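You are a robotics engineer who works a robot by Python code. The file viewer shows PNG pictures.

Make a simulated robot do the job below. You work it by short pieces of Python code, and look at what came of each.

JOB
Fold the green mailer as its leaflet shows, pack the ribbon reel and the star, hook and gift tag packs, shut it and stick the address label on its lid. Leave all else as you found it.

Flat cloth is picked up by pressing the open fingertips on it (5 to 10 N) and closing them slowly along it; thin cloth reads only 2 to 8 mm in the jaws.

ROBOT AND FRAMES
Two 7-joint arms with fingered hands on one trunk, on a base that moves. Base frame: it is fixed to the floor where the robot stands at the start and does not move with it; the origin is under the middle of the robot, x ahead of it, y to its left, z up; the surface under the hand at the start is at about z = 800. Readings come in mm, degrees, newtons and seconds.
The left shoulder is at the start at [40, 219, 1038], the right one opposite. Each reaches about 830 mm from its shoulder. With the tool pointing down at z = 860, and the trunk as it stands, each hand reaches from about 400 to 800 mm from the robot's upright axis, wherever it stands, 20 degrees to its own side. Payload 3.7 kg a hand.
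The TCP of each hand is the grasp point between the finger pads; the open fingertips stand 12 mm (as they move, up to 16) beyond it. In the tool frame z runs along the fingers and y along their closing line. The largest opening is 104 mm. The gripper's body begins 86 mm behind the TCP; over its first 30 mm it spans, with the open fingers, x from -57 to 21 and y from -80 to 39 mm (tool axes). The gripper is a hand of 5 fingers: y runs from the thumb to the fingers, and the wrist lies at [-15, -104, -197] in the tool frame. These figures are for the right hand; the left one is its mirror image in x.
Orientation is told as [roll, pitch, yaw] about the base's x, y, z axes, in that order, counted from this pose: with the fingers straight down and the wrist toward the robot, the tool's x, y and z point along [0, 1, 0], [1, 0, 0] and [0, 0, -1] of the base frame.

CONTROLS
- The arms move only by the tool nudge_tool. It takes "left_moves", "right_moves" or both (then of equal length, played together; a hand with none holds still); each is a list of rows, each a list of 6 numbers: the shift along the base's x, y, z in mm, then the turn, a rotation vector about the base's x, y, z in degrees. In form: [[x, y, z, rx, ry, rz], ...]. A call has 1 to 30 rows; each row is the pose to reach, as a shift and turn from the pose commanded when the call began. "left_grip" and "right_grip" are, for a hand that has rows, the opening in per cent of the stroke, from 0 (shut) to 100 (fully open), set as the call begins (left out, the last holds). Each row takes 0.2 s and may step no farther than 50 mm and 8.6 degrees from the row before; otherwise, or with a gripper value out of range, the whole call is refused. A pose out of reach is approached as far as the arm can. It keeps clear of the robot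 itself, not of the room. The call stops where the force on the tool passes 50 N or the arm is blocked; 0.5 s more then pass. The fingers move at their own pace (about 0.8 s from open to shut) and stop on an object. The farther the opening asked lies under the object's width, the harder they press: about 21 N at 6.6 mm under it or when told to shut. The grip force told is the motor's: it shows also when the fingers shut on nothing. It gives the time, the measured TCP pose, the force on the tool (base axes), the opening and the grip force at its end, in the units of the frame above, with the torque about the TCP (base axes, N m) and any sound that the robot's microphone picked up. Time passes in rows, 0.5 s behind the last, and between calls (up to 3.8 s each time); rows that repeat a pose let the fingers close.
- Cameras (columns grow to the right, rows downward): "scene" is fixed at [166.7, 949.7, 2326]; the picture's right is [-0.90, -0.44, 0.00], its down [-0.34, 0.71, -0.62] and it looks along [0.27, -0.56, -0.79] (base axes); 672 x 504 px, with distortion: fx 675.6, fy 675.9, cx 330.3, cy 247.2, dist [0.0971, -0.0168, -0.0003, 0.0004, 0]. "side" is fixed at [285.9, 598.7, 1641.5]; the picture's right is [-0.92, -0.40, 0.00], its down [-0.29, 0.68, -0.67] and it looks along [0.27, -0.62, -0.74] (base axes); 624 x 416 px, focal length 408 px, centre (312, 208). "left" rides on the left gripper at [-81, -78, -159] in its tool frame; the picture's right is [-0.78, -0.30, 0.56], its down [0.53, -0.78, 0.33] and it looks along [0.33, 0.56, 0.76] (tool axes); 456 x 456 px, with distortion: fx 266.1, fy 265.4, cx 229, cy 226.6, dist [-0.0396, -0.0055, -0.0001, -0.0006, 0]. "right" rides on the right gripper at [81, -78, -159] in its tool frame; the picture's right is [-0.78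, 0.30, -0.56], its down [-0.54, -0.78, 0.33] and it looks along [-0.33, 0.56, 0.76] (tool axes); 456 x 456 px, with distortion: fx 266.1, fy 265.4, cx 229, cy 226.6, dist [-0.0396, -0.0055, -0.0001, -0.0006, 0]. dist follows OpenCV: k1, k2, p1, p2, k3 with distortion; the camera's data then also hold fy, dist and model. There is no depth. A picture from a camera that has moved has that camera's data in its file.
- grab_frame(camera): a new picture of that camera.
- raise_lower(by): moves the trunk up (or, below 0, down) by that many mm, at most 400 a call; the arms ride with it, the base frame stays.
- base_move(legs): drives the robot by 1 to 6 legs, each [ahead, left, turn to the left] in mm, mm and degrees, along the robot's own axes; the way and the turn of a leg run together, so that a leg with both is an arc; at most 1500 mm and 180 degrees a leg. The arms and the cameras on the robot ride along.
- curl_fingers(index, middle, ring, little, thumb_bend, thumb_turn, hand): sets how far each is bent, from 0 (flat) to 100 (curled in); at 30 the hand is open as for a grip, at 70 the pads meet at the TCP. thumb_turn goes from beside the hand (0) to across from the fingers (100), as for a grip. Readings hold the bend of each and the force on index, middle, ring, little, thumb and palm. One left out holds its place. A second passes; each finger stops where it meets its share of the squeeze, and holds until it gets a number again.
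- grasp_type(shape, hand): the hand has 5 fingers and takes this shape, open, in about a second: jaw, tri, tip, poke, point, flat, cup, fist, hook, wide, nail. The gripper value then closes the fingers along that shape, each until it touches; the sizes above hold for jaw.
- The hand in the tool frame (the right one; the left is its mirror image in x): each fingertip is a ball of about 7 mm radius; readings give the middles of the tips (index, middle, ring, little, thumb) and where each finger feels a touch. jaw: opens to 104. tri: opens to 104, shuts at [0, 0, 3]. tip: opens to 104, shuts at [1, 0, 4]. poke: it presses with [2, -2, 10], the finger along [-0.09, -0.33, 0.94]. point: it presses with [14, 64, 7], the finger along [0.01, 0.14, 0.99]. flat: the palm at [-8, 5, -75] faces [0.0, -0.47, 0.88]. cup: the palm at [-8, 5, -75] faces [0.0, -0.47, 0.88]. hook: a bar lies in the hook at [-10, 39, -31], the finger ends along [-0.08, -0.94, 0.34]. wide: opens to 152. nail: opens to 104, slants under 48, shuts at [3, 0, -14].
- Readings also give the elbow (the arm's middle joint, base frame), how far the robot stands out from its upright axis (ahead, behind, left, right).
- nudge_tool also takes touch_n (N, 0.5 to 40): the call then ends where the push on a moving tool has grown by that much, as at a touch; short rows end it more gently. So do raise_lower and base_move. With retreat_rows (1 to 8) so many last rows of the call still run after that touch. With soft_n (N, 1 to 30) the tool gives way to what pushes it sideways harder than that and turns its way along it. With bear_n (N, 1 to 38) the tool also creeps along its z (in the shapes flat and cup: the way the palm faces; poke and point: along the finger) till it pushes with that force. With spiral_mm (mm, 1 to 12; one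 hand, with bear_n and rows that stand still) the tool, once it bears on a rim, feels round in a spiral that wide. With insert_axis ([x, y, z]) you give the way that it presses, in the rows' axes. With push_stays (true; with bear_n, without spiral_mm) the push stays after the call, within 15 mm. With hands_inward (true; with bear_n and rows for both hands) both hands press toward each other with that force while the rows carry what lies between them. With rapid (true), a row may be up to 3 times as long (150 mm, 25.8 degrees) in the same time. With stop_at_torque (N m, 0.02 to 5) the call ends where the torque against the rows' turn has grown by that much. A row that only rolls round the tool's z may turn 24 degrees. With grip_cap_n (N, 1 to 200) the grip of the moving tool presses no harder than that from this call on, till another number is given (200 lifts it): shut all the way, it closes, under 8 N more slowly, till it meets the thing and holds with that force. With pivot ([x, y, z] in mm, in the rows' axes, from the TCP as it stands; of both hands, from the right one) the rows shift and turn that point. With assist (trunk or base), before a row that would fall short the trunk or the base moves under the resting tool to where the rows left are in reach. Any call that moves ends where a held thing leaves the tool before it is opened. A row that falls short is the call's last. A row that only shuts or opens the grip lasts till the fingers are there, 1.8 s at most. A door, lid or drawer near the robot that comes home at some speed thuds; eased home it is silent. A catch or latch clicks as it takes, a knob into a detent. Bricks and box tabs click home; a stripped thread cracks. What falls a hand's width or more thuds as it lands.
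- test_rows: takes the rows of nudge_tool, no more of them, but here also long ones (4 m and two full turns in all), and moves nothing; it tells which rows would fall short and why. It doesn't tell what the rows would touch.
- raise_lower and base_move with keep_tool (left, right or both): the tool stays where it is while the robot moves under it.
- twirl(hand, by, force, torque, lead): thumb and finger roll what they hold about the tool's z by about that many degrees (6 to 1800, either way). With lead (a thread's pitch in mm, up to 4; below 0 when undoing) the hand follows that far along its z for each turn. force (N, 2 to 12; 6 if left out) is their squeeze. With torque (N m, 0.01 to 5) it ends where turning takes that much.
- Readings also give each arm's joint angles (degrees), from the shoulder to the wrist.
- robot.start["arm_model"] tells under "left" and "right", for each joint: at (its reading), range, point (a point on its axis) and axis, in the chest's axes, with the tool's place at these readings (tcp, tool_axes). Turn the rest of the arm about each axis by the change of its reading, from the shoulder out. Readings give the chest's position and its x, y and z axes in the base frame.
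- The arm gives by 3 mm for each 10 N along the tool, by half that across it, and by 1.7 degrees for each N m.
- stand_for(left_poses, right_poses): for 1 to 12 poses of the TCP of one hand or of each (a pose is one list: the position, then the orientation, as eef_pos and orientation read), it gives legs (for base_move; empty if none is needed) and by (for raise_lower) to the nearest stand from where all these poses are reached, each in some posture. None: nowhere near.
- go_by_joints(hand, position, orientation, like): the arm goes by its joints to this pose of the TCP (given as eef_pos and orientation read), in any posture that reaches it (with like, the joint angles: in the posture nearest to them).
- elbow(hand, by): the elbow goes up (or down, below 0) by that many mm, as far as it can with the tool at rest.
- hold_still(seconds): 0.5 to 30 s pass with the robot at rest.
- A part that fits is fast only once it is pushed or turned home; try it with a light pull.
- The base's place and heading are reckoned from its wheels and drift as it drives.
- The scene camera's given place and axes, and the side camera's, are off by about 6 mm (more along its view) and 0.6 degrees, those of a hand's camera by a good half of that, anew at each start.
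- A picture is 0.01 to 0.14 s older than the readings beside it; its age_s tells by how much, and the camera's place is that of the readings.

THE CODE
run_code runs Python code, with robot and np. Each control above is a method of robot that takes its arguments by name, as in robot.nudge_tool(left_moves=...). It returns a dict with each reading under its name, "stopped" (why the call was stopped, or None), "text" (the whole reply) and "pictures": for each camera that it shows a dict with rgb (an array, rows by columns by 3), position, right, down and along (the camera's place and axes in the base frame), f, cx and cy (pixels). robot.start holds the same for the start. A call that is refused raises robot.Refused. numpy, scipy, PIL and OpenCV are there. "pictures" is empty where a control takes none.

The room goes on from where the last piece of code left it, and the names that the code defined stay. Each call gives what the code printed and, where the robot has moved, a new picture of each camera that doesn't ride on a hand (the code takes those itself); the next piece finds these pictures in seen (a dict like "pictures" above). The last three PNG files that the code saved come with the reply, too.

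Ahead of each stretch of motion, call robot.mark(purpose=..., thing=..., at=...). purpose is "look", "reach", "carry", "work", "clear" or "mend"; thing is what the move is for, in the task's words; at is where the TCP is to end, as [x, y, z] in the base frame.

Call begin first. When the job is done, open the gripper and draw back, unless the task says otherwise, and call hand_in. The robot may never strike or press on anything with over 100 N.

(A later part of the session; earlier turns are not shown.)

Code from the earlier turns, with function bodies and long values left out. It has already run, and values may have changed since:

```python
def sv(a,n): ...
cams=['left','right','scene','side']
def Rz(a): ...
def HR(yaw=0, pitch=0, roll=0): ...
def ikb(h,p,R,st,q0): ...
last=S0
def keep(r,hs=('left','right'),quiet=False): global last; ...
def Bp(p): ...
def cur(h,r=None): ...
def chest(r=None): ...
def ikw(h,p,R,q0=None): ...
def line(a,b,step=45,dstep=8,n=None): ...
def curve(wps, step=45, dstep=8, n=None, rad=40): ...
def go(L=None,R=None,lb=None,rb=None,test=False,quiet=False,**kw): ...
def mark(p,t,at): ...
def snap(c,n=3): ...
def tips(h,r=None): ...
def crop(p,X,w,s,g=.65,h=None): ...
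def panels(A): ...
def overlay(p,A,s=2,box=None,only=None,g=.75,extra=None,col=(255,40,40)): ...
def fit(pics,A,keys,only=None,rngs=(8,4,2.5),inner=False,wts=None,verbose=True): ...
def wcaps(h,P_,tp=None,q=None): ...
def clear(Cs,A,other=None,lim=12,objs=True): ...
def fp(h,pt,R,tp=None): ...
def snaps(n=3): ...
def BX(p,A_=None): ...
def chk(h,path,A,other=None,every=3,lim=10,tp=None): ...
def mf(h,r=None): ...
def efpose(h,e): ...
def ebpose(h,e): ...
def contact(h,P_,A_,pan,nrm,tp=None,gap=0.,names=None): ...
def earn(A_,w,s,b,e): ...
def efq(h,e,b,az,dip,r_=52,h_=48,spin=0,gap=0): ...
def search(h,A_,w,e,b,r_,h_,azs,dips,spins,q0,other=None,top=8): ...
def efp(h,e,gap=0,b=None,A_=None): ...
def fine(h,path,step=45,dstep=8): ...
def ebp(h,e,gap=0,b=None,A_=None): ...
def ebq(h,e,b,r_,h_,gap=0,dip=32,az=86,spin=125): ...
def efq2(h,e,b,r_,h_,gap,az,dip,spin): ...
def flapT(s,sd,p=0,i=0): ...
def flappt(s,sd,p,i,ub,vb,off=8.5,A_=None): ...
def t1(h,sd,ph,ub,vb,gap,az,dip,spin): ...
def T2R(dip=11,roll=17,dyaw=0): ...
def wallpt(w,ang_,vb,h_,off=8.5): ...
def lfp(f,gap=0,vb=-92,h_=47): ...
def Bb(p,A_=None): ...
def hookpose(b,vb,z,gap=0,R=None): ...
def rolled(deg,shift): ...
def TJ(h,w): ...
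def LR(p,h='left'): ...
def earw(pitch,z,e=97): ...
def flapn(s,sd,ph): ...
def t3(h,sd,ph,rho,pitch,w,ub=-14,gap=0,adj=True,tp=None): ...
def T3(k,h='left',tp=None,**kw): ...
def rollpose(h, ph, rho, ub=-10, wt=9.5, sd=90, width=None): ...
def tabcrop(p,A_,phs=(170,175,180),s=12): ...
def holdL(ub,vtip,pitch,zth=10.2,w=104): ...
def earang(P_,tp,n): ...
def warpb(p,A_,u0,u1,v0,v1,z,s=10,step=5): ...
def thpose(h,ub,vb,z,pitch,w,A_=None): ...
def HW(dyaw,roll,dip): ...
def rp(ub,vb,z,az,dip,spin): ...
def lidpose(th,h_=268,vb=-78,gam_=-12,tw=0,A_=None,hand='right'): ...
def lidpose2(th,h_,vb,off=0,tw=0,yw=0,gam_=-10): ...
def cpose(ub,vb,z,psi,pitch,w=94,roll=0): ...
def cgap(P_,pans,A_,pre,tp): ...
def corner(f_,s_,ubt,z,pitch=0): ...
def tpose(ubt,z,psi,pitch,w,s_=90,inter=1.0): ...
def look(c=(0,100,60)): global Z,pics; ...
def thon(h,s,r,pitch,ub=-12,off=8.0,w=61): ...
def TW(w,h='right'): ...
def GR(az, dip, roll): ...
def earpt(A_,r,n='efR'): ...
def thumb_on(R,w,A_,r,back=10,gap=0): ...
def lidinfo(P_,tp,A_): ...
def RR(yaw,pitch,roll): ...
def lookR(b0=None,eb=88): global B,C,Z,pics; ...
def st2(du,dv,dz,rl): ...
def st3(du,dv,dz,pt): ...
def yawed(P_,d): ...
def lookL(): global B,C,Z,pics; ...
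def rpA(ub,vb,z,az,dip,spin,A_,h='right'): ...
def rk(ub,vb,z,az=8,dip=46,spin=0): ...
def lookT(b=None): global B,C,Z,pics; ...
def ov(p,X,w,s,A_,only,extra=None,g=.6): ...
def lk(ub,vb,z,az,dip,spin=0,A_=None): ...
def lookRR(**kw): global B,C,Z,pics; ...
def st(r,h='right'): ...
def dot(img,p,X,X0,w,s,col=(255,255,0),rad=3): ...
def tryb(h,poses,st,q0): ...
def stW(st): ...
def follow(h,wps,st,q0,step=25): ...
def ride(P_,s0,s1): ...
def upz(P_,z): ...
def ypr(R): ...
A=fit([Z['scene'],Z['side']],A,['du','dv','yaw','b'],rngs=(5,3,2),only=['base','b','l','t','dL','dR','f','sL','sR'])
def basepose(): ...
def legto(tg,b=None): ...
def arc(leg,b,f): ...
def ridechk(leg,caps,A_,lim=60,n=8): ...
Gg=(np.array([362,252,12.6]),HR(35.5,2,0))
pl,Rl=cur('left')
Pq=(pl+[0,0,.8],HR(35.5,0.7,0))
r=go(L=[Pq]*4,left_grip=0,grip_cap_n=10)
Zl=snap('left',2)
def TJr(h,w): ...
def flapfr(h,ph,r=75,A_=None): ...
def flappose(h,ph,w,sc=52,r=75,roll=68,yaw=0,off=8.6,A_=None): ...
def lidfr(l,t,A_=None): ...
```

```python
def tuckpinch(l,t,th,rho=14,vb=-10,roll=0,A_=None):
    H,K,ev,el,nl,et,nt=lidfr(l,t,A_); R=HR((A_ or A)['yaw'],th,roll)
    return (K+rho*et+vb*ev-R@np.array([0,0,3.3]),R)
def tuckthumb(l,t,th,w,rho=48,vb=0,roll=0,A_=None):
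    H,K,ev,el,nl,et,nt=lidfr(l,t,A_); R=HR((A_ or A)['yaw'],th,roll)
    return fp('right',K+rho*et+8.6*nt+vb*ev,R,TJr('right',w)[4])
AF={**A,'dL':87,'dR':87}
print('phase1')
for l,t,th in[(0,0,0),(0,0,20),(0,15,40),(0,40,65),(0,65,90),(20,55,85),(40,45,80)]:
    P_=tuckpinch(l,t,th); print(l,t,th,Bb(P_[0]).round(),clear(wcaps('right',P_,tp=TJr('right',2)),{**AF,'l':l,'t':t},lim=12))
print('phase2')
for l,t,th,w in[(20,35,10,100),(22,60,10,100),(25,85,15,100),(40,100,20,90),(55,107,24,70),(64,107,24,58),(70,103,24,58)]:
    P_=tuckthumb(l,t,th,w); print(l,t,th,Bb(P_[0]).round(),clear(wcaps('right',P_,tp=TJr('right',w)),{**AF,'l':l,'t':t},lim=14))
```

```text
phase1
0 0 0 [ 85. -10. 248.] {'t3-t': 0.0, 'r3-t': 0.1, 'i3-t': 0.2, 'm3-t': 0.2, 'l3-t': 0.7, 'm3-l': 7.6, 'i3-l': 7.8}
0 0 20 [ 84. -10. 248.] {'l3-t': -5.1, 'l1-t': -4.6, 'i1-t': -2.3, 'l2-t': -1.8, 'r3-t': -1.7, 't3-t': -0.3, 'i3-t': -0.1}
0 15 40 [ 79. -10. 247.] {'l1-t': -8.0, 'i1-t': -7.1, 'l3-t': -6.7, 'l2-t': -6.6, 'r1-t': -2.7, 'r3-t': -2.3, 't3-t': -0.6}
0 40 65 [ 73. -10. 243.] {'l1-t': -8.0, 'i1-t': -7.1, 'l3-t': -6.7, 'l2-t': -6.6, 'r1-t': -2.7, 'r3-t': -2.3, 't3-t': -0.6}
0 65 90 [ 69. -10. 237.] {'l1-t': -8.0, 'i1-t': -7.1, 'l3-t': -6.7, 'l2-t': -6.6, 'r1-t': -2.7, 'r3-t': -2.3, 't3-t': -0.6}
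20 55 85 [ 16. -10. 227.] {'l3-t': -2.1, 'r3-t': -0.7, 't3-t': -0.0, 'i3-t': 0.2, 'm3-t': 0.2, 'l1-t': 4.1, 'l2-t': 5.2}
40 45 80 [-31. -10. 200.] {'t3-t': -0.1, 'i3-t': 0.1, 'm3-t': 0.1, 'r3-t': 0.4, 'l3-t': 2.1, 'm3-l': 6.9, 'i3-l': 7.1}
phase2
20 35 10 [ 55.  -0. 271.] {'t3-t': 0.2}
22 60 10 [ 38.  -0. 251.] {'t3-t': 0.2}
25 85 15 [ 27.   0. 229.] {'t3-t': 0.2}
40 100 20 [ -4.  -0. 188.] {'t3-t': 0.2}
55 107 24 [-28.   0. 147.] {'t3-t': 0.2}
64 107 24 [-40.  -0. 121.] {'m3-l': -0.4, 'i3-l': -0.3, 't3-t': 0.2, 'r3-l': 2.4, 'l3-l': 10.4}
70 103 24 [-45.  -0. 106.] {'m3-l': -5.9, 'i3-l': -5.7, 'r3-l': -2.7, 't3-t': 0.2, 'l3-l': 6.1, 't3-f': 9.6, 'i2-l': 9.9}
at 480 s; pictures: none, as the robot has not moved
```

```python
LabPick=(np.array([58,-401,77.]),HR(0,62,0)); LabPlace=(BX([-52,-19,111]),HR(A['yaw'],74,0))
seqR=[(np.array([-135,-345,145.]),HR(0,3,3)),(flappose('right',0,100)[0]+[15,-50,0],flappose('right',0,100)[1]),flappose('right',0,100),flappose('right',90,100),flappose('right',175,8),flappose('right',80,100),
      (BX([-20,-170,170]),HR(4,0,30)),(BX([0,-35,140]),HR(4,0,0)),(BX([0,-35,41]),HR(4,0,0)),(BX([0,-20,200]),HR(4,0,0)),(BX([60,-10,330]),HR(4,0,0)),tuckpinch(0,0,0),tuckpinch(0,65,85),tuckpinch(40,45,80),(BX([-110,-10,260]),HR(4,70,0)),(BX([20,0,300]),HR(4,15,0)),tuckthumb(20,35,10,100),tuckthumb(64,107,24,58),(BX([-50,0,93]),HR(4,10,0)),
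      (np.array([-60,-400,130.]),HR(0,55,0)),LabPick,upz(LabPick,160),upz(LabPlace,160),LabPlace]
seqL=[(np.array([-250,250,160.]),HR(10,2,0)),(BX([-8,47,130]),HR(4,1,0)),(BX([-3,47,28]),HR(4,1,0)),(BX([-3,47,150]),HR(4,1,0)),(BX([0,200,170]),HR(4,0,-35)),(flappose('left',0,100)[0]+[15,50,0],flappose('left',0,100)[1]),flappose('left',0,100),flappose('left',90,100),flappose('left',175,8),flappose('left',80,100),
      lk(-30,150,130,-70,60),lk(-30,119,87,-70,60),lk(30,-10,100,-70,60),lk(30,-19,88,-70,60)]
res={}
for s3 in[(-600,-80,0,1085),(-600,-130,0,1085),(-560,-100,0,1085),(-640,-100,0,1085),(-600,-100,0,1160),(-600,-100,0,1220)]:
    qa=ikb('right',*seqR[0],s3,[110,50,-100,130,60,-80,90])[0]; qb=ikb('left',*seqL[0],s3,[70,90,-60,120,80,-60,25])[0]
    ra,_=follow('right',seqR,s3,qa,step=30); rb,_=follow('left',seqL,s3,qb,step=30); res[s3]=(ra,rb)
    print(s3); print('  R',[(x[0],x[1]) for x in ra]); print('  L',[(x[0],x[1]) for x in rb])
```

```text
(-600, -80, 0, 1085)
  R [(0, 26), (0, 46), (0, 48), (0, 51), (0, 53), (0, 28), (0, 27), (0, 33), (0, 33), (0, 29), (0, 31), (0, 26), (0, 22), (0, 2), (7, 1), (0, 33), (0, 18), (0, 21), (0, 10), (0, 29), (0, 48), (0, 17), (0, 22)]
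  L [(0, 3), (0, 29), (0, 30), (0, 23), (0, 32), (0, 52), (0, 47), (0, 44), (0, 45), (0, 40), (0, 40), (0, 42), (0, 41)]
(-600, -130, 0, 1085)
  R [(0, 24), (0, 44), (0, 46), (0, 48), (0, 50), (0, 27), (0, 28), (0, 33), (0, 33), (0, 23), (0, 23), (0, 25), (0, 27), (0, 11), (9, 1), (0, 28), (0, 19), (0, 21), (0, 12), (0, 26), (0, 46), (0, 22), (0, 29)]
  L [(0, 7), (0, 26), (0, 26), (0, 24), (0, 38), (0, 47), (0, 52), (0, 46), (0, 48), (0, 37), (0, 38), (0, 42), (0, 43)]
(-560, -100, 0, 1085)
  R [(0, 16), (0, 50), (0, 45), (0, 42), (0, 43), (0, 18), (0, 18), (0, 30), (0, 31), (0, 29), (0, 30), (0, 18), (0, 20), (0, 2), (21, 1), (0, 31), (0, 16), (0, 18), (0, 3), (0, 20), (0, 38), (0, 13), (0, 20)]
  L [(20, 1), (0, 19), (0, 20), (0, 15), (0, 26), (0, 52), (0, 39), (0, 35), (0, 36), (0, 34), (0, 34), (0, 35), (0, 42)]
(-640, -100, 0, 1085)
  R [(0, 29), (0, 39), (0, 42), (0, 45), (0, 47), (0, 37), (0, 35), (0, 36), (0, 34), (0, 23), (0, 24), (0, 28), (0, 31), (0, 10), (0, 8), (0, 30), (0, 22), (0, 24), (0, 19), (0, 36), (0, 49), (0, 26), (0, 30)]
  L [(0, 12), (0, 33), (0, 33), (0, 33), (0, 42), (0, 49), (0, 53), (0, 55), (0, 56), (0, 39), (0, 40), (0, 40), (0, 39)]
(-600, -100, 0, 1160)
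  R [(0, 24), (0, 41), (0, 43), (0, 46), (0, 48), (0, 27), (0, 27), (0, 33), (0, 33), (0, 32), (0, 31), (0, 28), (0, 33), (0, 11), (0, 5), (0, 33), (0, 14), (0, 14), (0, 16), (0, 36), (0, 40), (0, 29), (0, 36)]
  L [(0, 3), (0, 29), (0, 28), (0, 22), (0, 35), (0, 51), (0, 52), (0, 49), (0, 51), (0, 39), (0, 40), (0, 39), (0, 38)]
(-600, -100, 0, 1220)
  R [(0, 27), (0, 37), (0, 39), (0, 43), (0, 44), (0, 29), (0, 29), (0, 33), (0, 32), (0, 33), (0, 32), (0, 30), (0, 33), (0, 18), (0, 9), (0, 32), (0, 21), (0, 23), (0, 23), (0, 32), (0, 35), (0, 15), (0, 32)]
  L [(0, 5), (0, 31), (0, 30), (0, 24), (0, 38), (0, 46), (0, 47), (0, 49), (0, 50), (0, 37), (0, 38), (0, 36), (0, 34)]
at 480 s; pictures: none, as the robot has not moved
```

```python
pl,Rl=cur('left'); tq=np.array(last['left_fingertips'])
CL=(np.array([85,235,150.]),HR(-28,1,0))
pathL=[(pl+[0,0,10],Rl)]+curve([(pl+[0,0,10],Rl),(pl+[-15,0,90],Rl),CL],step=42,dstep=8,rad=40)
q=last['left_joint angles']
for P_ in pathL: q=ikw('left',*P_,q)[0]
print(q.round(),go(L=pathL,test=True).split('\n')[0],len(pathL))
chk('left',pathL,A,every=3,lim=50,tp=tq)
leg=legto((-635,-110,0)); print(leg)
ridechk(leg,[wcaps('left',CL,q=q),wcaps('right',cur('right'),q=last['right_joint angles'])],A,lim=70)
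b=basepose(); e=Rz(-b[2])[:2,:2]@(Bp(last['right_elbow'])[:2]-b[:2])
print([ (arc(leg,b,f)[:2]+Rz(arc(leg,b,f)[2])[:2,:2]@e).round().tolist() for f in(0,.25,.5,.75,1)])
```

```text
[ 80. 123. -72. 120.  85. -60.  24.] every row is in reach 11
l 0 [361. 254.  22.] e0 m33 [67, 65, -59, 35, 43, -67, 61] {'m3-table': 10.5, 'i3-table': 10.9, 't3-table': 10.9, 'm2-table': 20.8, 'i2-table': 24.6, 't2-table': 31.4, 'r1-table': 46.7}
l 3 [304. 251. 110.] e0 m37 [70, 84, -62, 69, 52, -78, 62] {}
l 6 [210. 244. 127.] e0 m40 [49, 107, -53, 98, 70, -61, 56] {}
l 9 [116. 237. 144.] e0 m27 [71, 120, -69, 116, 80, -57, 34] {}
l 10 [ 85. 235. 150.] e0 m24 [80, 123, -72, 120, 85, -60, 24] {}
[-13.110520937088918, -246.3387259741758, 50.77824120311296]
[-521.  100.  -51.] [{}, {}]
[-545.   80.  -44.] [{}, {}]
[-567.   58.  -38.] [{}, {}]
[-586.   34.  -32.] [{}, {}]
[-602.    8.  -25.] [{}, {}]
[-615.  -20.  -19.] [{}, {}]
[-625.  -49.  -13.] [{}, {}]
[-632.  -79.   -6.] [{}, {}]
[-635. -110.    0.] [{}, {}]
[[-769.0, -353.0], [-709.0, -438.0], [-631.0, -508.0], [-541.0, -559.0], [-441.0, -588.0]]
at 480 s; pictures: scene, side
```

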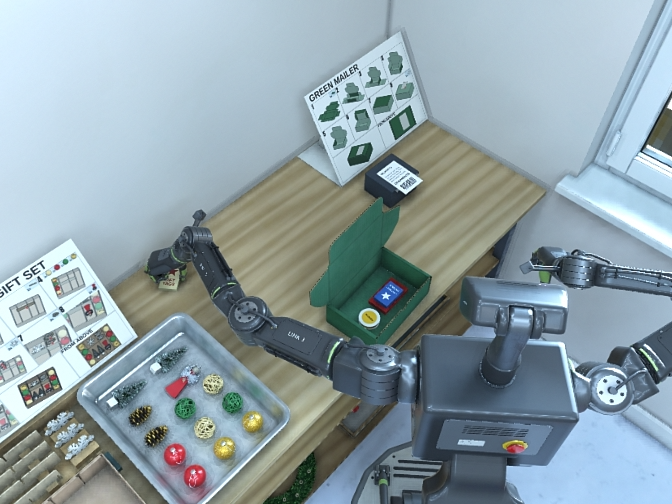

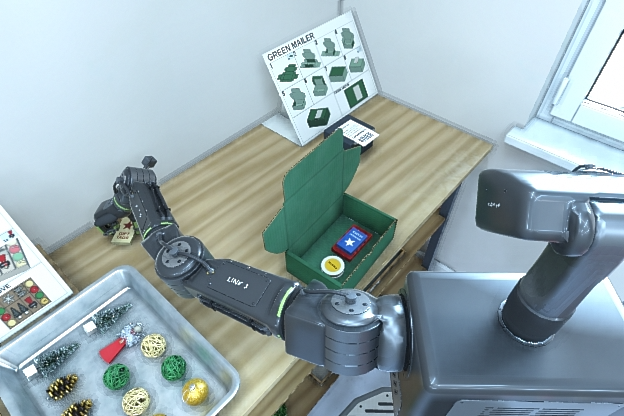

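```python
mark('carry','gift tag pack',BX([-3,47,28]))
r=go(L=pathL)
if not r['stopped'] and r['left_gripper_width']>35:
    r=keep(robot.base_move(legs=[legto((-635,-110,0))])); print(basepose(),chest()[0])
    Z=snaps(4)
    sv(np.hstack([overlay(Z['left'],A,2),overlay(Z['right'],A,2)]),'a.png')
```

```text
t 482.3 stopped: None
 l: p [ 83.9 238.  153. ] ypr [-28.1   1.2   0.1] F [ 0.3  0.1 -0.1] T [-0.01 -0.   -0.03] tri w 41.9 ff [5.3, 5.3, 0.0, 0.0, 10.5, 0.0] q [70, 126, -67, 120, 88, -54, 24]
 r: p [-405.8 -312.3  146. ] ypr [-50.7   3.    3.1] F [-0.3 -0.2 -0.2] T [ 0.01 -0.01  0.  ] jaw w 61.7 ff [0.0, 0.0, 0.0, 0.0, 0.1, 0.0] q [122, 59, -111, 140, 66, -73, 87]
  | left joints allow a turn about the tool's z of: [120.0, -190.0]
t 485.2 stopped: None
 l: p [-362.9  446.   151.4] ypr [23.6  1.1 -0.1] F [ 0.2  0.7 -0.9] T [-0.01  0.01 -0.02] tri w 42.0 ff [4.5, 5.6, 0.0, 0.1, 10.2, 0.0] q [70, 126, -68, 120, 88, -54, 24]
 r: p [-238.9 -277.6  145.4] ypr [0.8 3.  3.1] F [-0.1 -0.   0.8] T [-0.01 -0.04  0.01] jaw w 61.7 ff [0.1, 0.0, 0.0, 0.0, 0.0, 0.0] q [122, 59, -111, 140, 66, -73, 87]
[-633.61607436 -107.72605955    1.1217588 ] [-633.98375591 -110.47466106  280.        ]
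at 485 s; pictures: scene, side, a.png
```

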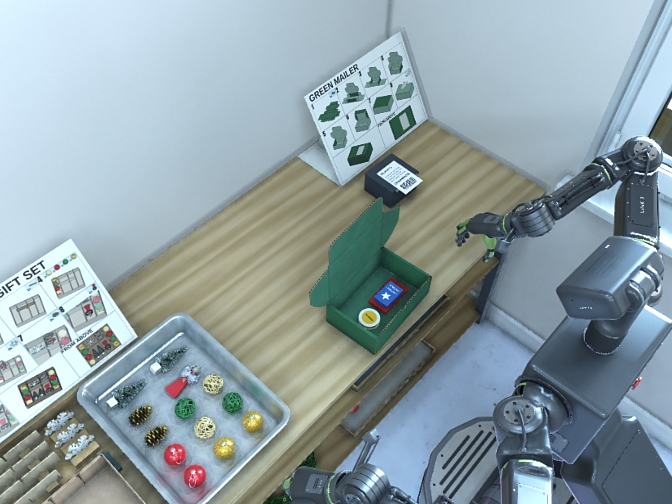

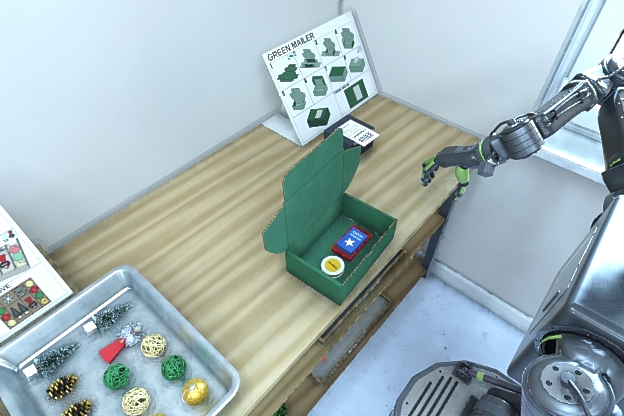

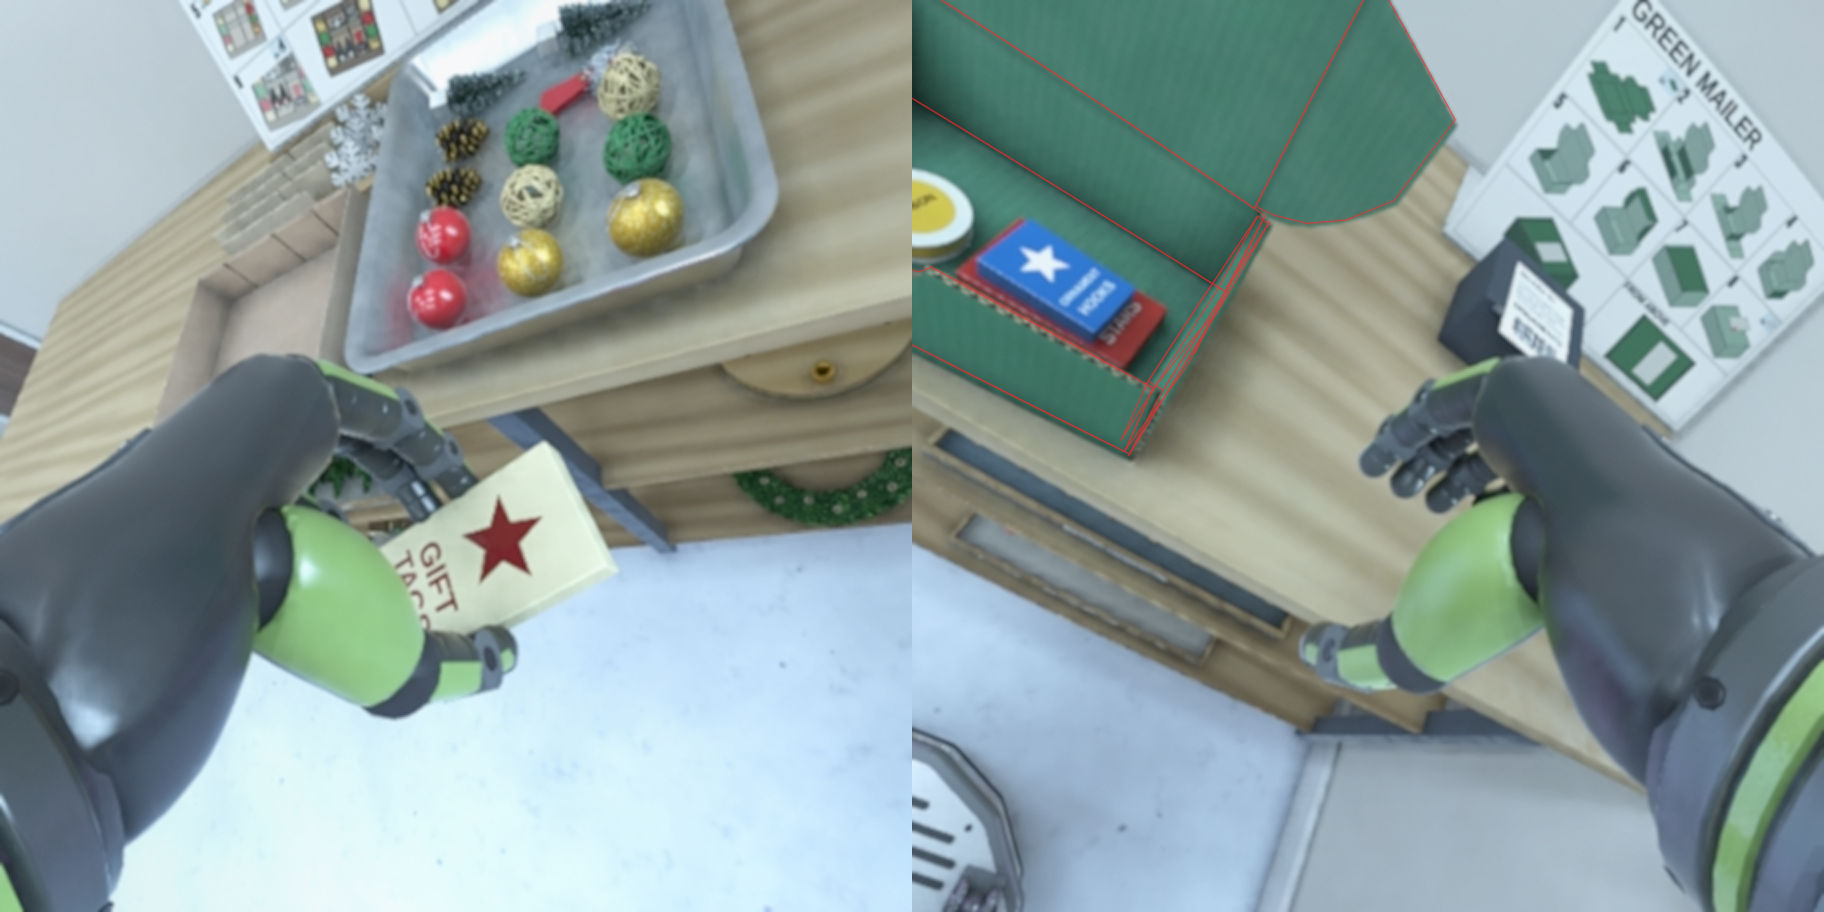

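```python
A=fit([Z['scene'],Z['side'],Z['right']],A,['du','dv','yaw','b','dR'],rngs=(5,3,2),only=['base','b','l','t','dL','dR','f','sL','sR'])
BRr=fit([Z['right']],A,['du','dv'],rngs=(5,3,2),only=['base','b','l','dR','f','sR'])
pl,Rl=cur('left'); pr,Rr=cur('right'); tq=np.array(last['left_fingertips'])
Pg=(BX([-2,51,27.5]),HR(A['yaw']-4,1,0))
pathL=curve([(pl,Rl),(BX([-18,60,132]),Pg[1]),upz(Pg,55),Pg],step=42,dstep=8,rad=45); pathL=pathL[:-1]+[upz(Pg,37),upz(Pg,30.5),Pg]
F0=flappose('right',A['dR']-12,100); Fo=(F0[0]+Rz(A['yaw'])@np.array([6,-55,5]),F0[1])
pathR=curve([(pr,Rr),(np.array([-60,-345,160.]),HR(3,2,40)),Fo,F0],step=36,dstep=7,rad=30)
print(len(pathL),len(pathR))
chk('left',pathL,A,other=pathR,every=2,lim=20,tp=tq)
chk('right',pathR,A,every=1,lim=30,tp=TJr('right',100))
print(go(L=pathL,R=pathR,test=True).split('\n')[0])
```

```text
fit {'du': (-116.0, 0.2), 'dv': (-54.5, 0.2), 'yaw': (4.1, 0.1), 'b': (88.2, 0.1), 'dR': (5.5, 0.8)} n [150, 143, 45] med 0.29
fit {'du': (-119.5, 0.3), 'dv': (-57.2, 0.6)} n [46] med 0.14
17 11
l 0 [-345.  411.  150.] e0 m19 [75, 121, -68, 125, 83, -60, 31] {}
l 2 [-309.  341.  147.] e0 m12 [66, 113, -59, 132, 77, -62, 45] {}
l 4 [-274.  271.  144.] e0 m9 [48, 100, -38, 135, 71, -70, 57] {}
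l 6 [-238.  200.  141.] e0 m9 [75, 79, -60, 135, 64, -86, 63] {}
l 8 [-202.  130.  138.] e0 m14 [96, 64, -85, 130, 62, -84, 72] {}
l 10 [-167.   60.  134.] e0 m22 [99, 50, -90, 122, 61, -83, 77] {}
l 12 [-133.    2.  105.] e0 m31 [93, 38, -90, 113, 56, -81, 77] {}
l 14 [-122.   -4.   37.] e0 m35 [80, 36, -87, 109, 45, -79, 76] {'l1-pL': 11.8, 'l1-iL': 11.8, 'l2-pL': 12.3, 'l2-iL': 12.3, 'l3-pL': 17.7, 'l3-iL': 17.7, 'l1-sL': 19.7}
l 16 [-122.   -4.   27.] e0 m35 [77, 36, -86, 109, 43, -79, 75] {'l1-pL': 10.8, 'l1-iL': 10.8, 'l2-iL': 11.8, 'l2-pL': 12.4, 't3-base': 13.4, 'm3-base': 14.0, 'i3-base': 14.4}
r 0 [-206. -290.  148.] e0 m11 [93, 65, -81, 133, 65, -75, 74] {}
r 1 [-173. -302.  151.] e0 m19 [84, 67, -73, 125, 69, -67, 66] {}
r 2 [-140. -315.  153.] e0 m28 [77, 67, -66, 116, 75, -61, 57] {}
r 3 [-108. -327.  156.] e0 m38 [71, 65, -60, 106, 82, -56, 47] {}
r 4 [ -75. -338.  159.] e0 m48 [65, 61, -52, 96, 90, -56, 37] {}
r 5 [ -44. -333.  160.] e0 m57 [60, 53, -42, 85, 92, -58, 31] {}
r 6 [ -15. -313.  160.] e0 m54 [57, 44, -34, 76, 91, -61, 28] {}
r 7 [  14. -293.  159.] e0 m52 [57, 35, -27, 66, 90, -63, 23] {}
r 8 [  42. -272.  159.] e0 m49 [60, 26, -21, 54, 88, -65, 17] {}
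r 9 [  55. -241.  157.] e0 m43 [60, 20, -18, 49, 87, -64, 16] {'t3-dR': 21.6}
r 10 [  50. -206.  154.] e0 m42 [58, 19, -20, 55, 85, -60, 20] {'t3-dR': 10.8, 't2-dR': 16.7}
every row is in reach
at 485 s; pictures: scene, side
```

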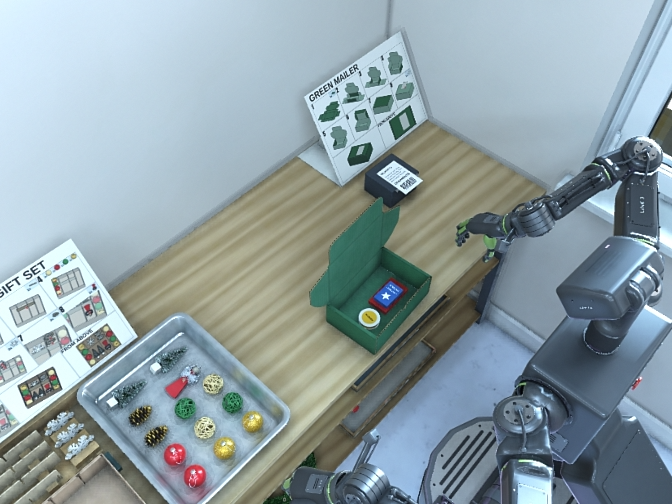

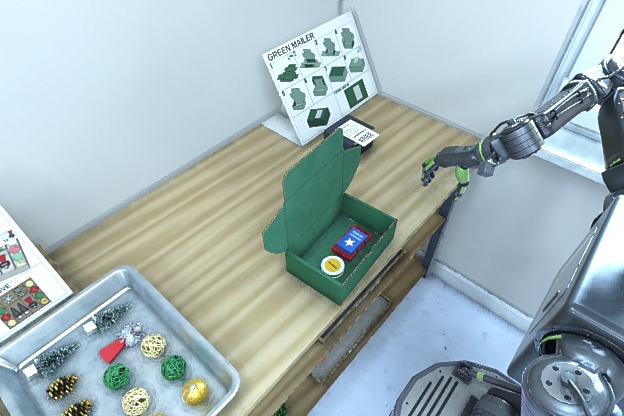

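```python
A.update(du=-118.0,dv=-56.3)
Pg=(BX([-2,51,27.5]),HR(A['yaw']-4,1,0))
pathL=curve([(pl,Rl),(BX([-18,60,132]),Pg[1]),upz(Pg,55),Pg],step=42,dstep=8,rad=45); pathL=pathL[:-1]+[upz(Pg,37),upz(Pg,30.5),Pg]
F0=flappose('right',A['dR']-12,100); Fo=(F0[0]+Rz(A['yaw'])@np.array([6,-45,5]),F0[1])
pathR=curve([(pr,Rr),(np.array([-60,-345,160.]),HR(3,2,40)),Fo],rad=40,n=len(pathL))
mark('carry','gift tag pack',Pg[0])
r=go(L=pathL,R=pathR,right_grip=100)
Z=snaps(3); sv(np.hstack([overlay(Z['left'],A,2,only=['base','f','b','iR','iL']),overlay(Z['right'],A,2)]),'a.png')
```

```text
t 489.6 stopped: None
 l: p [-123.3   -7.8   29.9] ypr [0.1 0.9 0. ] F [-0.4 -0.3  4. ] T [-0.    0.04  0.01] tri w 41.9 ff [4.5, 5.2, 0.1, 0.1, 10.4, 0.0] q [64, 34, -70, 110, 36, -88, 67]
 r: p [  57.7 -254.2  158.6] ypr [ 4.   0.1 68. ] F [-0.3  0.5 -0.4] T [0.01 0.03 0.04] jaw w 94.2 ff [0.1, 0.0, 0.1, 0.1, 0.0, 0.0] q [76, 35, -72, 49, 140, -45, 4]
  | left joints allow a turn about the tool's z of: [210.0, -120.0]
  | right joints allow a turn about the tool's z of: [60.0, -30.0]
at 491 s; pictures: scene, side, a.png
```

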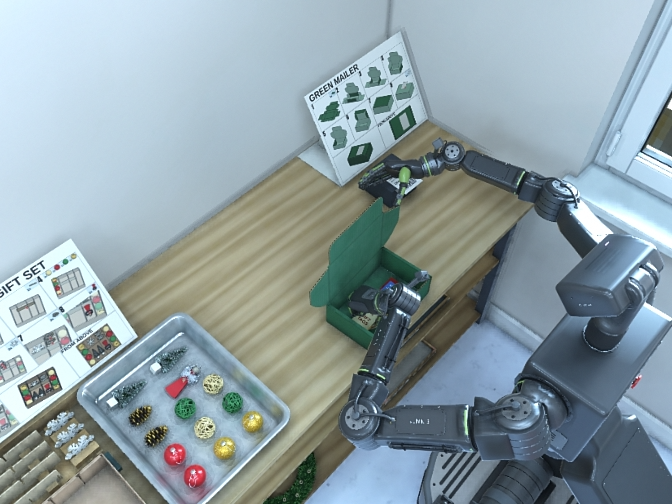

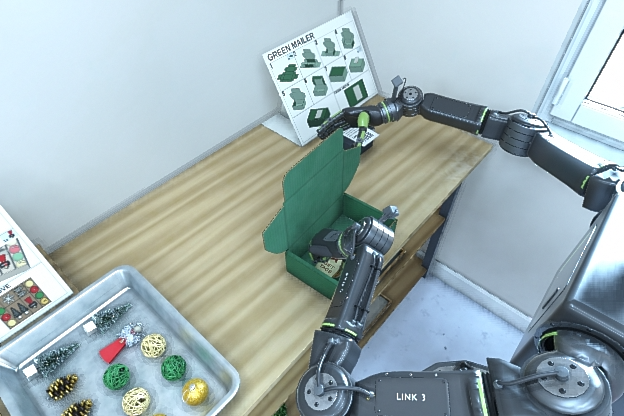

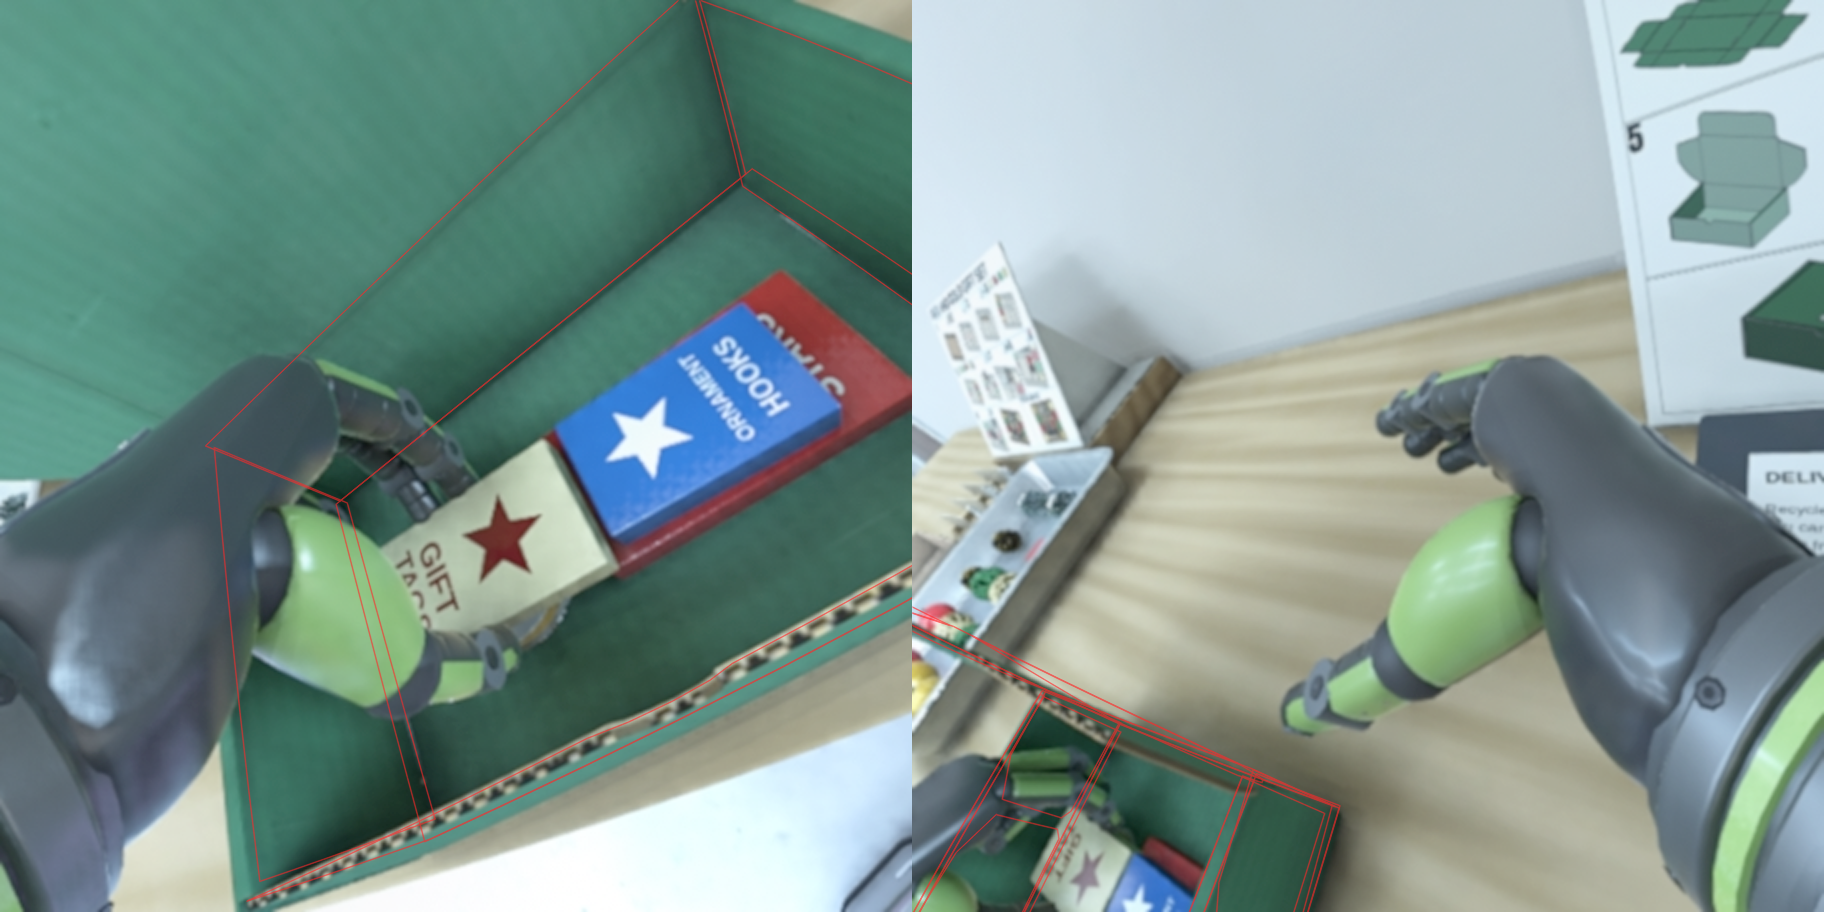

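```python
mark('work','hold the mailer down',cur('left')[0])
r=go(L=[cur('left')]*5,left_grip=0,grip_cap_n=20,bear_n=15,push_stays=True)
print(r['left_touch'],r['left_fingertips'])
Z=snaps(3); pics=[Z[k] for k in cams]
B=fit(pics,A,['du','dv','yaw','b'],rngs=(5,3,2),only=['base','b','l','t','dL','dR','f','sL','sR'])
B1=fit([Z['left']],B,['du','dv'],rngs=(5,3,2),only=['base','b','l','f','iR'],inner=True)
B2=fit([Z['right']],B,['du','dv'],rngs=(7,4,2),only=['base','t','dR','sR'])
sv(np.hstack([overlay(Z['left'],B,2,only=['base','f','b','iR','iL']),overlay(Z['right'],B,2)]),'a.png')
```

```text
t 492.1 stopped: None
 l: p [-122.5   -9.    28.5] ypr [ 0.   1.3 -0.1] F [-1.9  0.6 14.4] T [ 0.02  0.11 -0.02] tri w 39.0 ff [9.7, 10.3, 0.0, 0.0, 22.9, 0.1] q [64, 33, -70, 110, 36, -87, 67]
 r: p [  57.3 -254.4  158.5] ypr [ 4.   0.1 68.1] F [-0.1  0.4  0.8] T [0.02 0.02 0.01] jaw w 94.2 ff [0.0, 0.1, 0.0, 0.1, 0.1, 0.1] q [76, 35, -72, 48, 140, -45, 4]
  | left joints allow a turn about the tool's z of: [210.0, -120.0]
[[-7.9, 21.3, 4.1], [8.9, 20.0, 4.3], None, None, [0.0, -29.1, 2.3]] [[-8.2, 24.1, 3.8], [9.1, 24.0, 3.7], [24.9, -3.9, -64.8], [37.0, -5.6, -70.3], [-0.5, -33.2, 3.2]]
fit {'du': (-115.2, 0.2), 'dv': (-54.0, 0.2), 'yaw': (3.8, 0.1), 'b': (88.4, 0.1)} n [23, 43, 110, 87] med 0.3
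fit {'du': (-122.1, 0.1), 'dv': (-58.3, 0.3)} n [108] med 0.46
fit {'du': (-117.8, 0.6), 'dv': (2.1, 10.4)} n [10] med 0.22
at 493 s; pictures: scene, side, a.png
```

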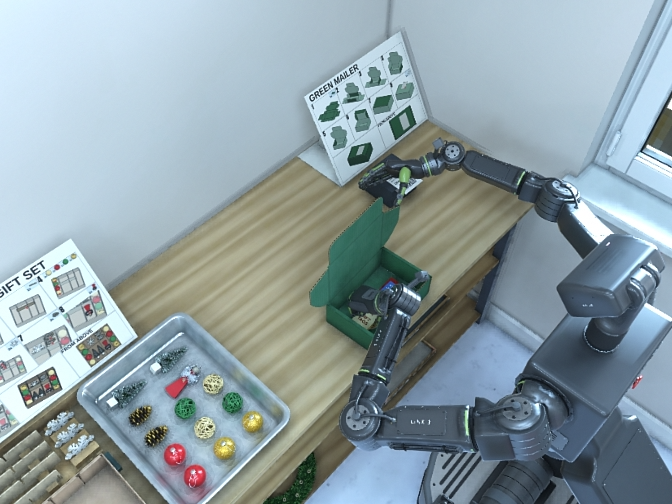

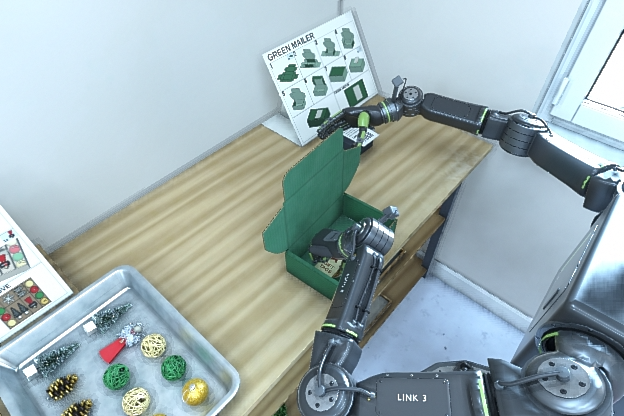

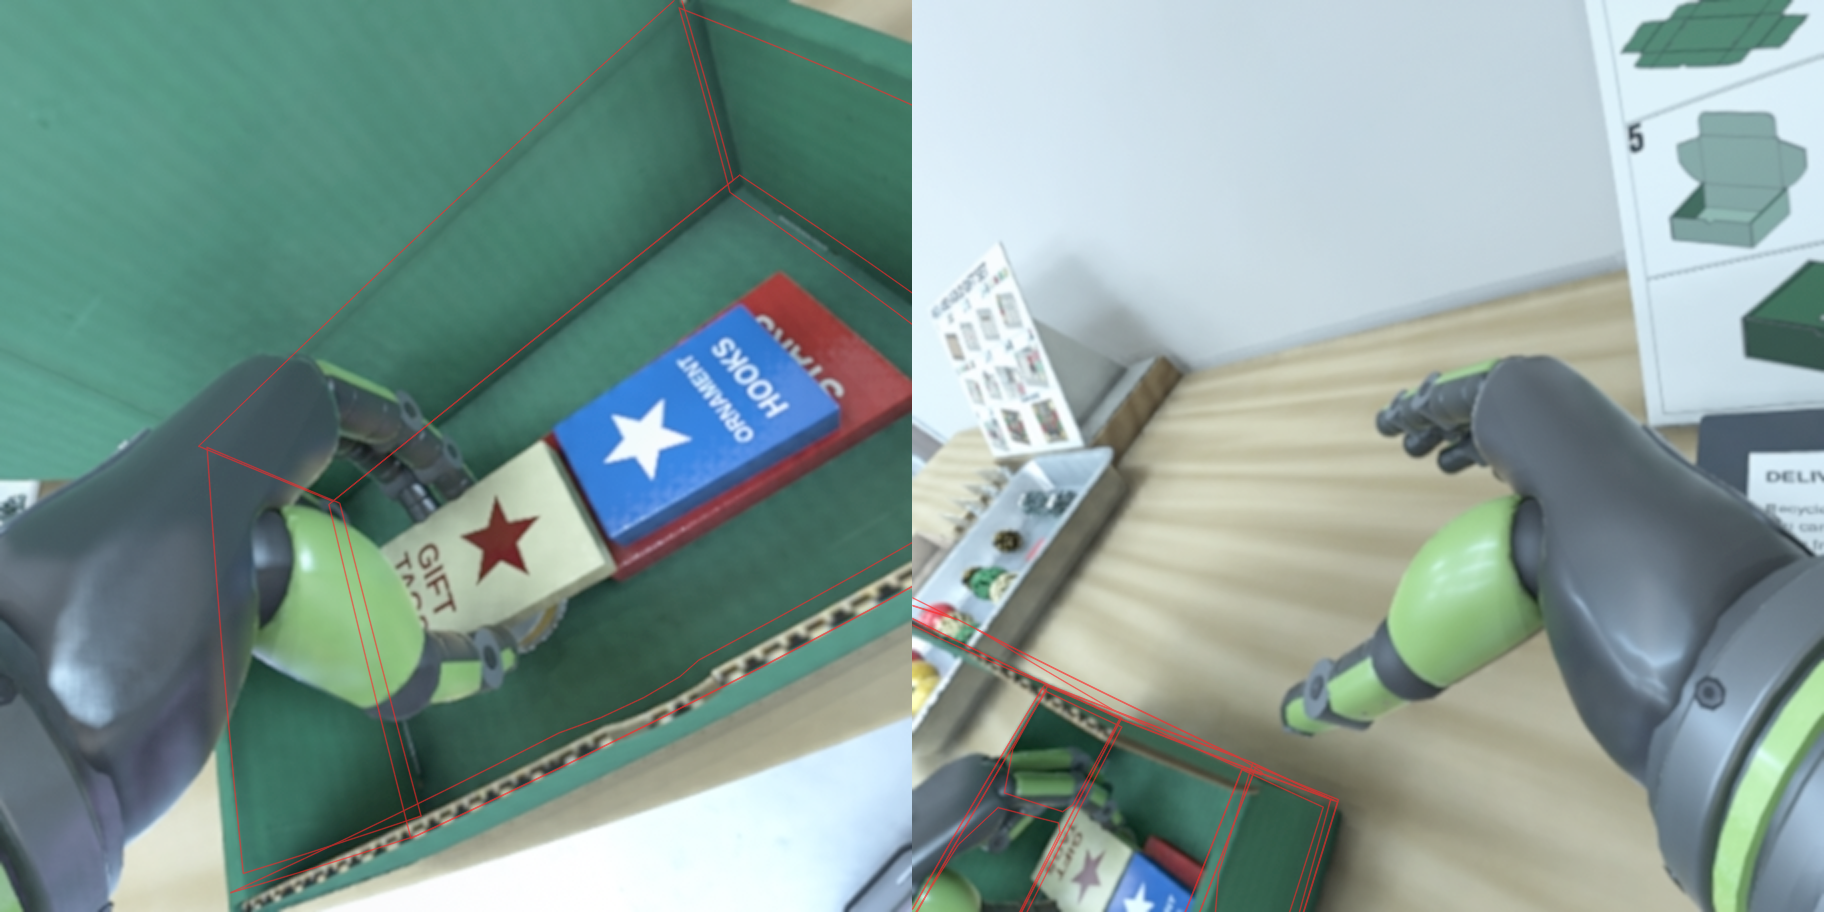

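```python
A.update(du=-119.5,dv=-57.5,yaw=3.9,b=88.3)
print(last['right_fingertips'])
W0_=94
F0=flappose('right',-7,W0_)
arcR=[flappose('right',ph,W0_) for ph in(0,8,17,27,38,50,62,74,86,98,110)]
pathR=line(cur('right'),F0,n=2)+arcR
rest=[flappose('right',ph,w) for ph,w in((122,94),(140,70),(160,35),(175,8))]
phs=[5,5,5,8,17,27,38,50,62,74,86,98,110,122,140,160,175]
chk('right',pathR,lambda i:{**A,'dR':phs[i]},other=[cur('left')],every=2,lim=15,tp=np.array(last['right_fingertips']))
print(go(R=pathR+rest,test=True).split('\n')[0])
```

```text
[[6.4, 59.0, 2.6], [-10.6, 58.8, 3.9], [-28.1, 58.9, 0.3], [-43.7, 57.2, -19.2], [-0.3, -58.9, 1.5]]
r 0 [  50. -232.  156.] e0 m48 [60, 25, -29, 54, 95, -57, 18] {'t3-dR': 14.5}
r 2 [  37. -212.  154.] e0 m44 [55, 21, -22, 61, 86, -59, 24] {'t3-dR': 0.3, 't2-dR': 7.2}
r 4 [  21. -213.  155.] e0 m46 [52, 23, -21, 67, 85, -59, 27] {'t3-dR': -3.8, 't2-dR': 7.1}
r 6 [   3. -208.  155.] e0 m48 [50, 25, -22, 74, 84, -58, 31] {'t3-dR': -2.7, 't2-dR': 13.3}
r 8 [ -15. -195.  156.] e0 m50 [47, 27, -24, 80, 83, -56, 36] {'t3-dR': -0.9}
r 10 [ -26. -176.  156.] e0 m51 [47, 28, -27, 84, 81, -53, 41] {'t3-dR': 1.0}
r 12 [ -28. -154.  156.] e0 m50 [48, 27, -30, 85, 79, -51, 44] {'t3-dR': 2.8}
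every row is in reach
at 496 s; pictures: scene, side
```

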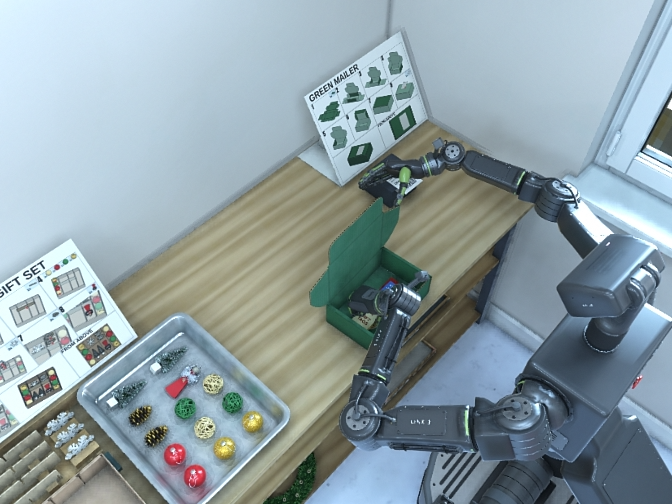

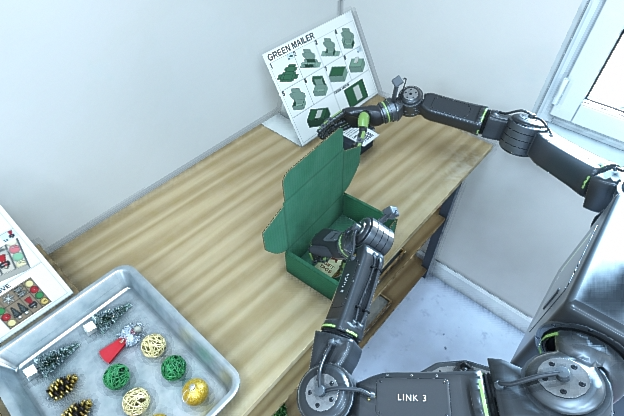

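```python
W0_=103
F0=flappose('right',-7,W0_)
pathR=line(cur('right'),F0,n=2)+[flappose('right',ph,W0_) for ph in(1,8,16,25,35,46,58)]
mark('work','fold the right dust flap of the mailer',flappose('right',175,8)[0])
r=go(R=pathR)
def lookF(h,ph,only=None):
    global Z,pics,B
    n='dL' if h=='left' else 'dR'
    Z=snaps(3); pics=[Z['scene'],Z['side']]
    B=fit(pics,{**A,'du':A['du']+4,'dv':A['dv']+3.3,n:ph},['du','dv','yaw','l',n],rngs=(6,4,2),only=only or ['base','b','l','t','dL','dR','f','sL','sR'])
    Bh={**B,'du':B['du']-4,'dv':B['dv']-3.3}
    sv(np.hstack([overlay(Z['left'],Bh,2,only=['base','f','b','l','t','dL','dR']),overlay(Z['right'],Bh,2,only=['base','f','b','l','t','dL','dR'])]),'a.png')
    sv(np.hstack([ov(Z['scene'],BX([20,0,130]),200,4,B,['base','f','b','l','t','dL','dR']),ov(Z['side'],BX([20,0,130]),200,4,B,['base','f','b','l','t','dL','dR'])]),'b.png')
    print(last[h+'_touch'],last[h+'_fingertips'])
lookF('right',55)
```

```text
t 497.9 stopped: None
 l: p [-122.2   -9.1   28.4] ypr [ 0.   1.2 -0.2] F [-1.6  0.6 14.8] T [ 0.01  0.09 -0.02] tri w 39.2 ff [9.4, 10.1, 0.0, 0.0, 23.4, 0.1] q [64, 33, -69, 110, 36, -87, 67]
 r: p [  -7.3 -200.1  157.9] ypr [ 4.   0.2 68. ] F [ 2.4 -2.7 -0.8] T [-0.03 -0.07  0.17] jaw w 93.2 ff [0.1, 0.0, 0.1, 0.0, 3.4, 0.0] q [77, 45, -80, 78, 134, -27, 20]
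  | right joints allow a turn about the tool's z of: [100.0, -70.0]
fit {'du': (-115.6, 0.5), 'dv': (-53.9, 0.2), 'yaw': (4.1, 0.2), 'l': (-0.1, 0.3), 'dR': (60.6, 2.4)} n [76, 75] med 0.29
[None, None, None, None, [3.6, -64.0, 7.9]] [[6.4, 59.0, 2.6], [-10.6, 58.8, 3.9], [-28.1, 58.9, 0.3], [-43.7, 57.2, -19.2], [-1.1, -58.0, 0.9]]
at 499 s; pictures: scene, side, a.png, b.png
```

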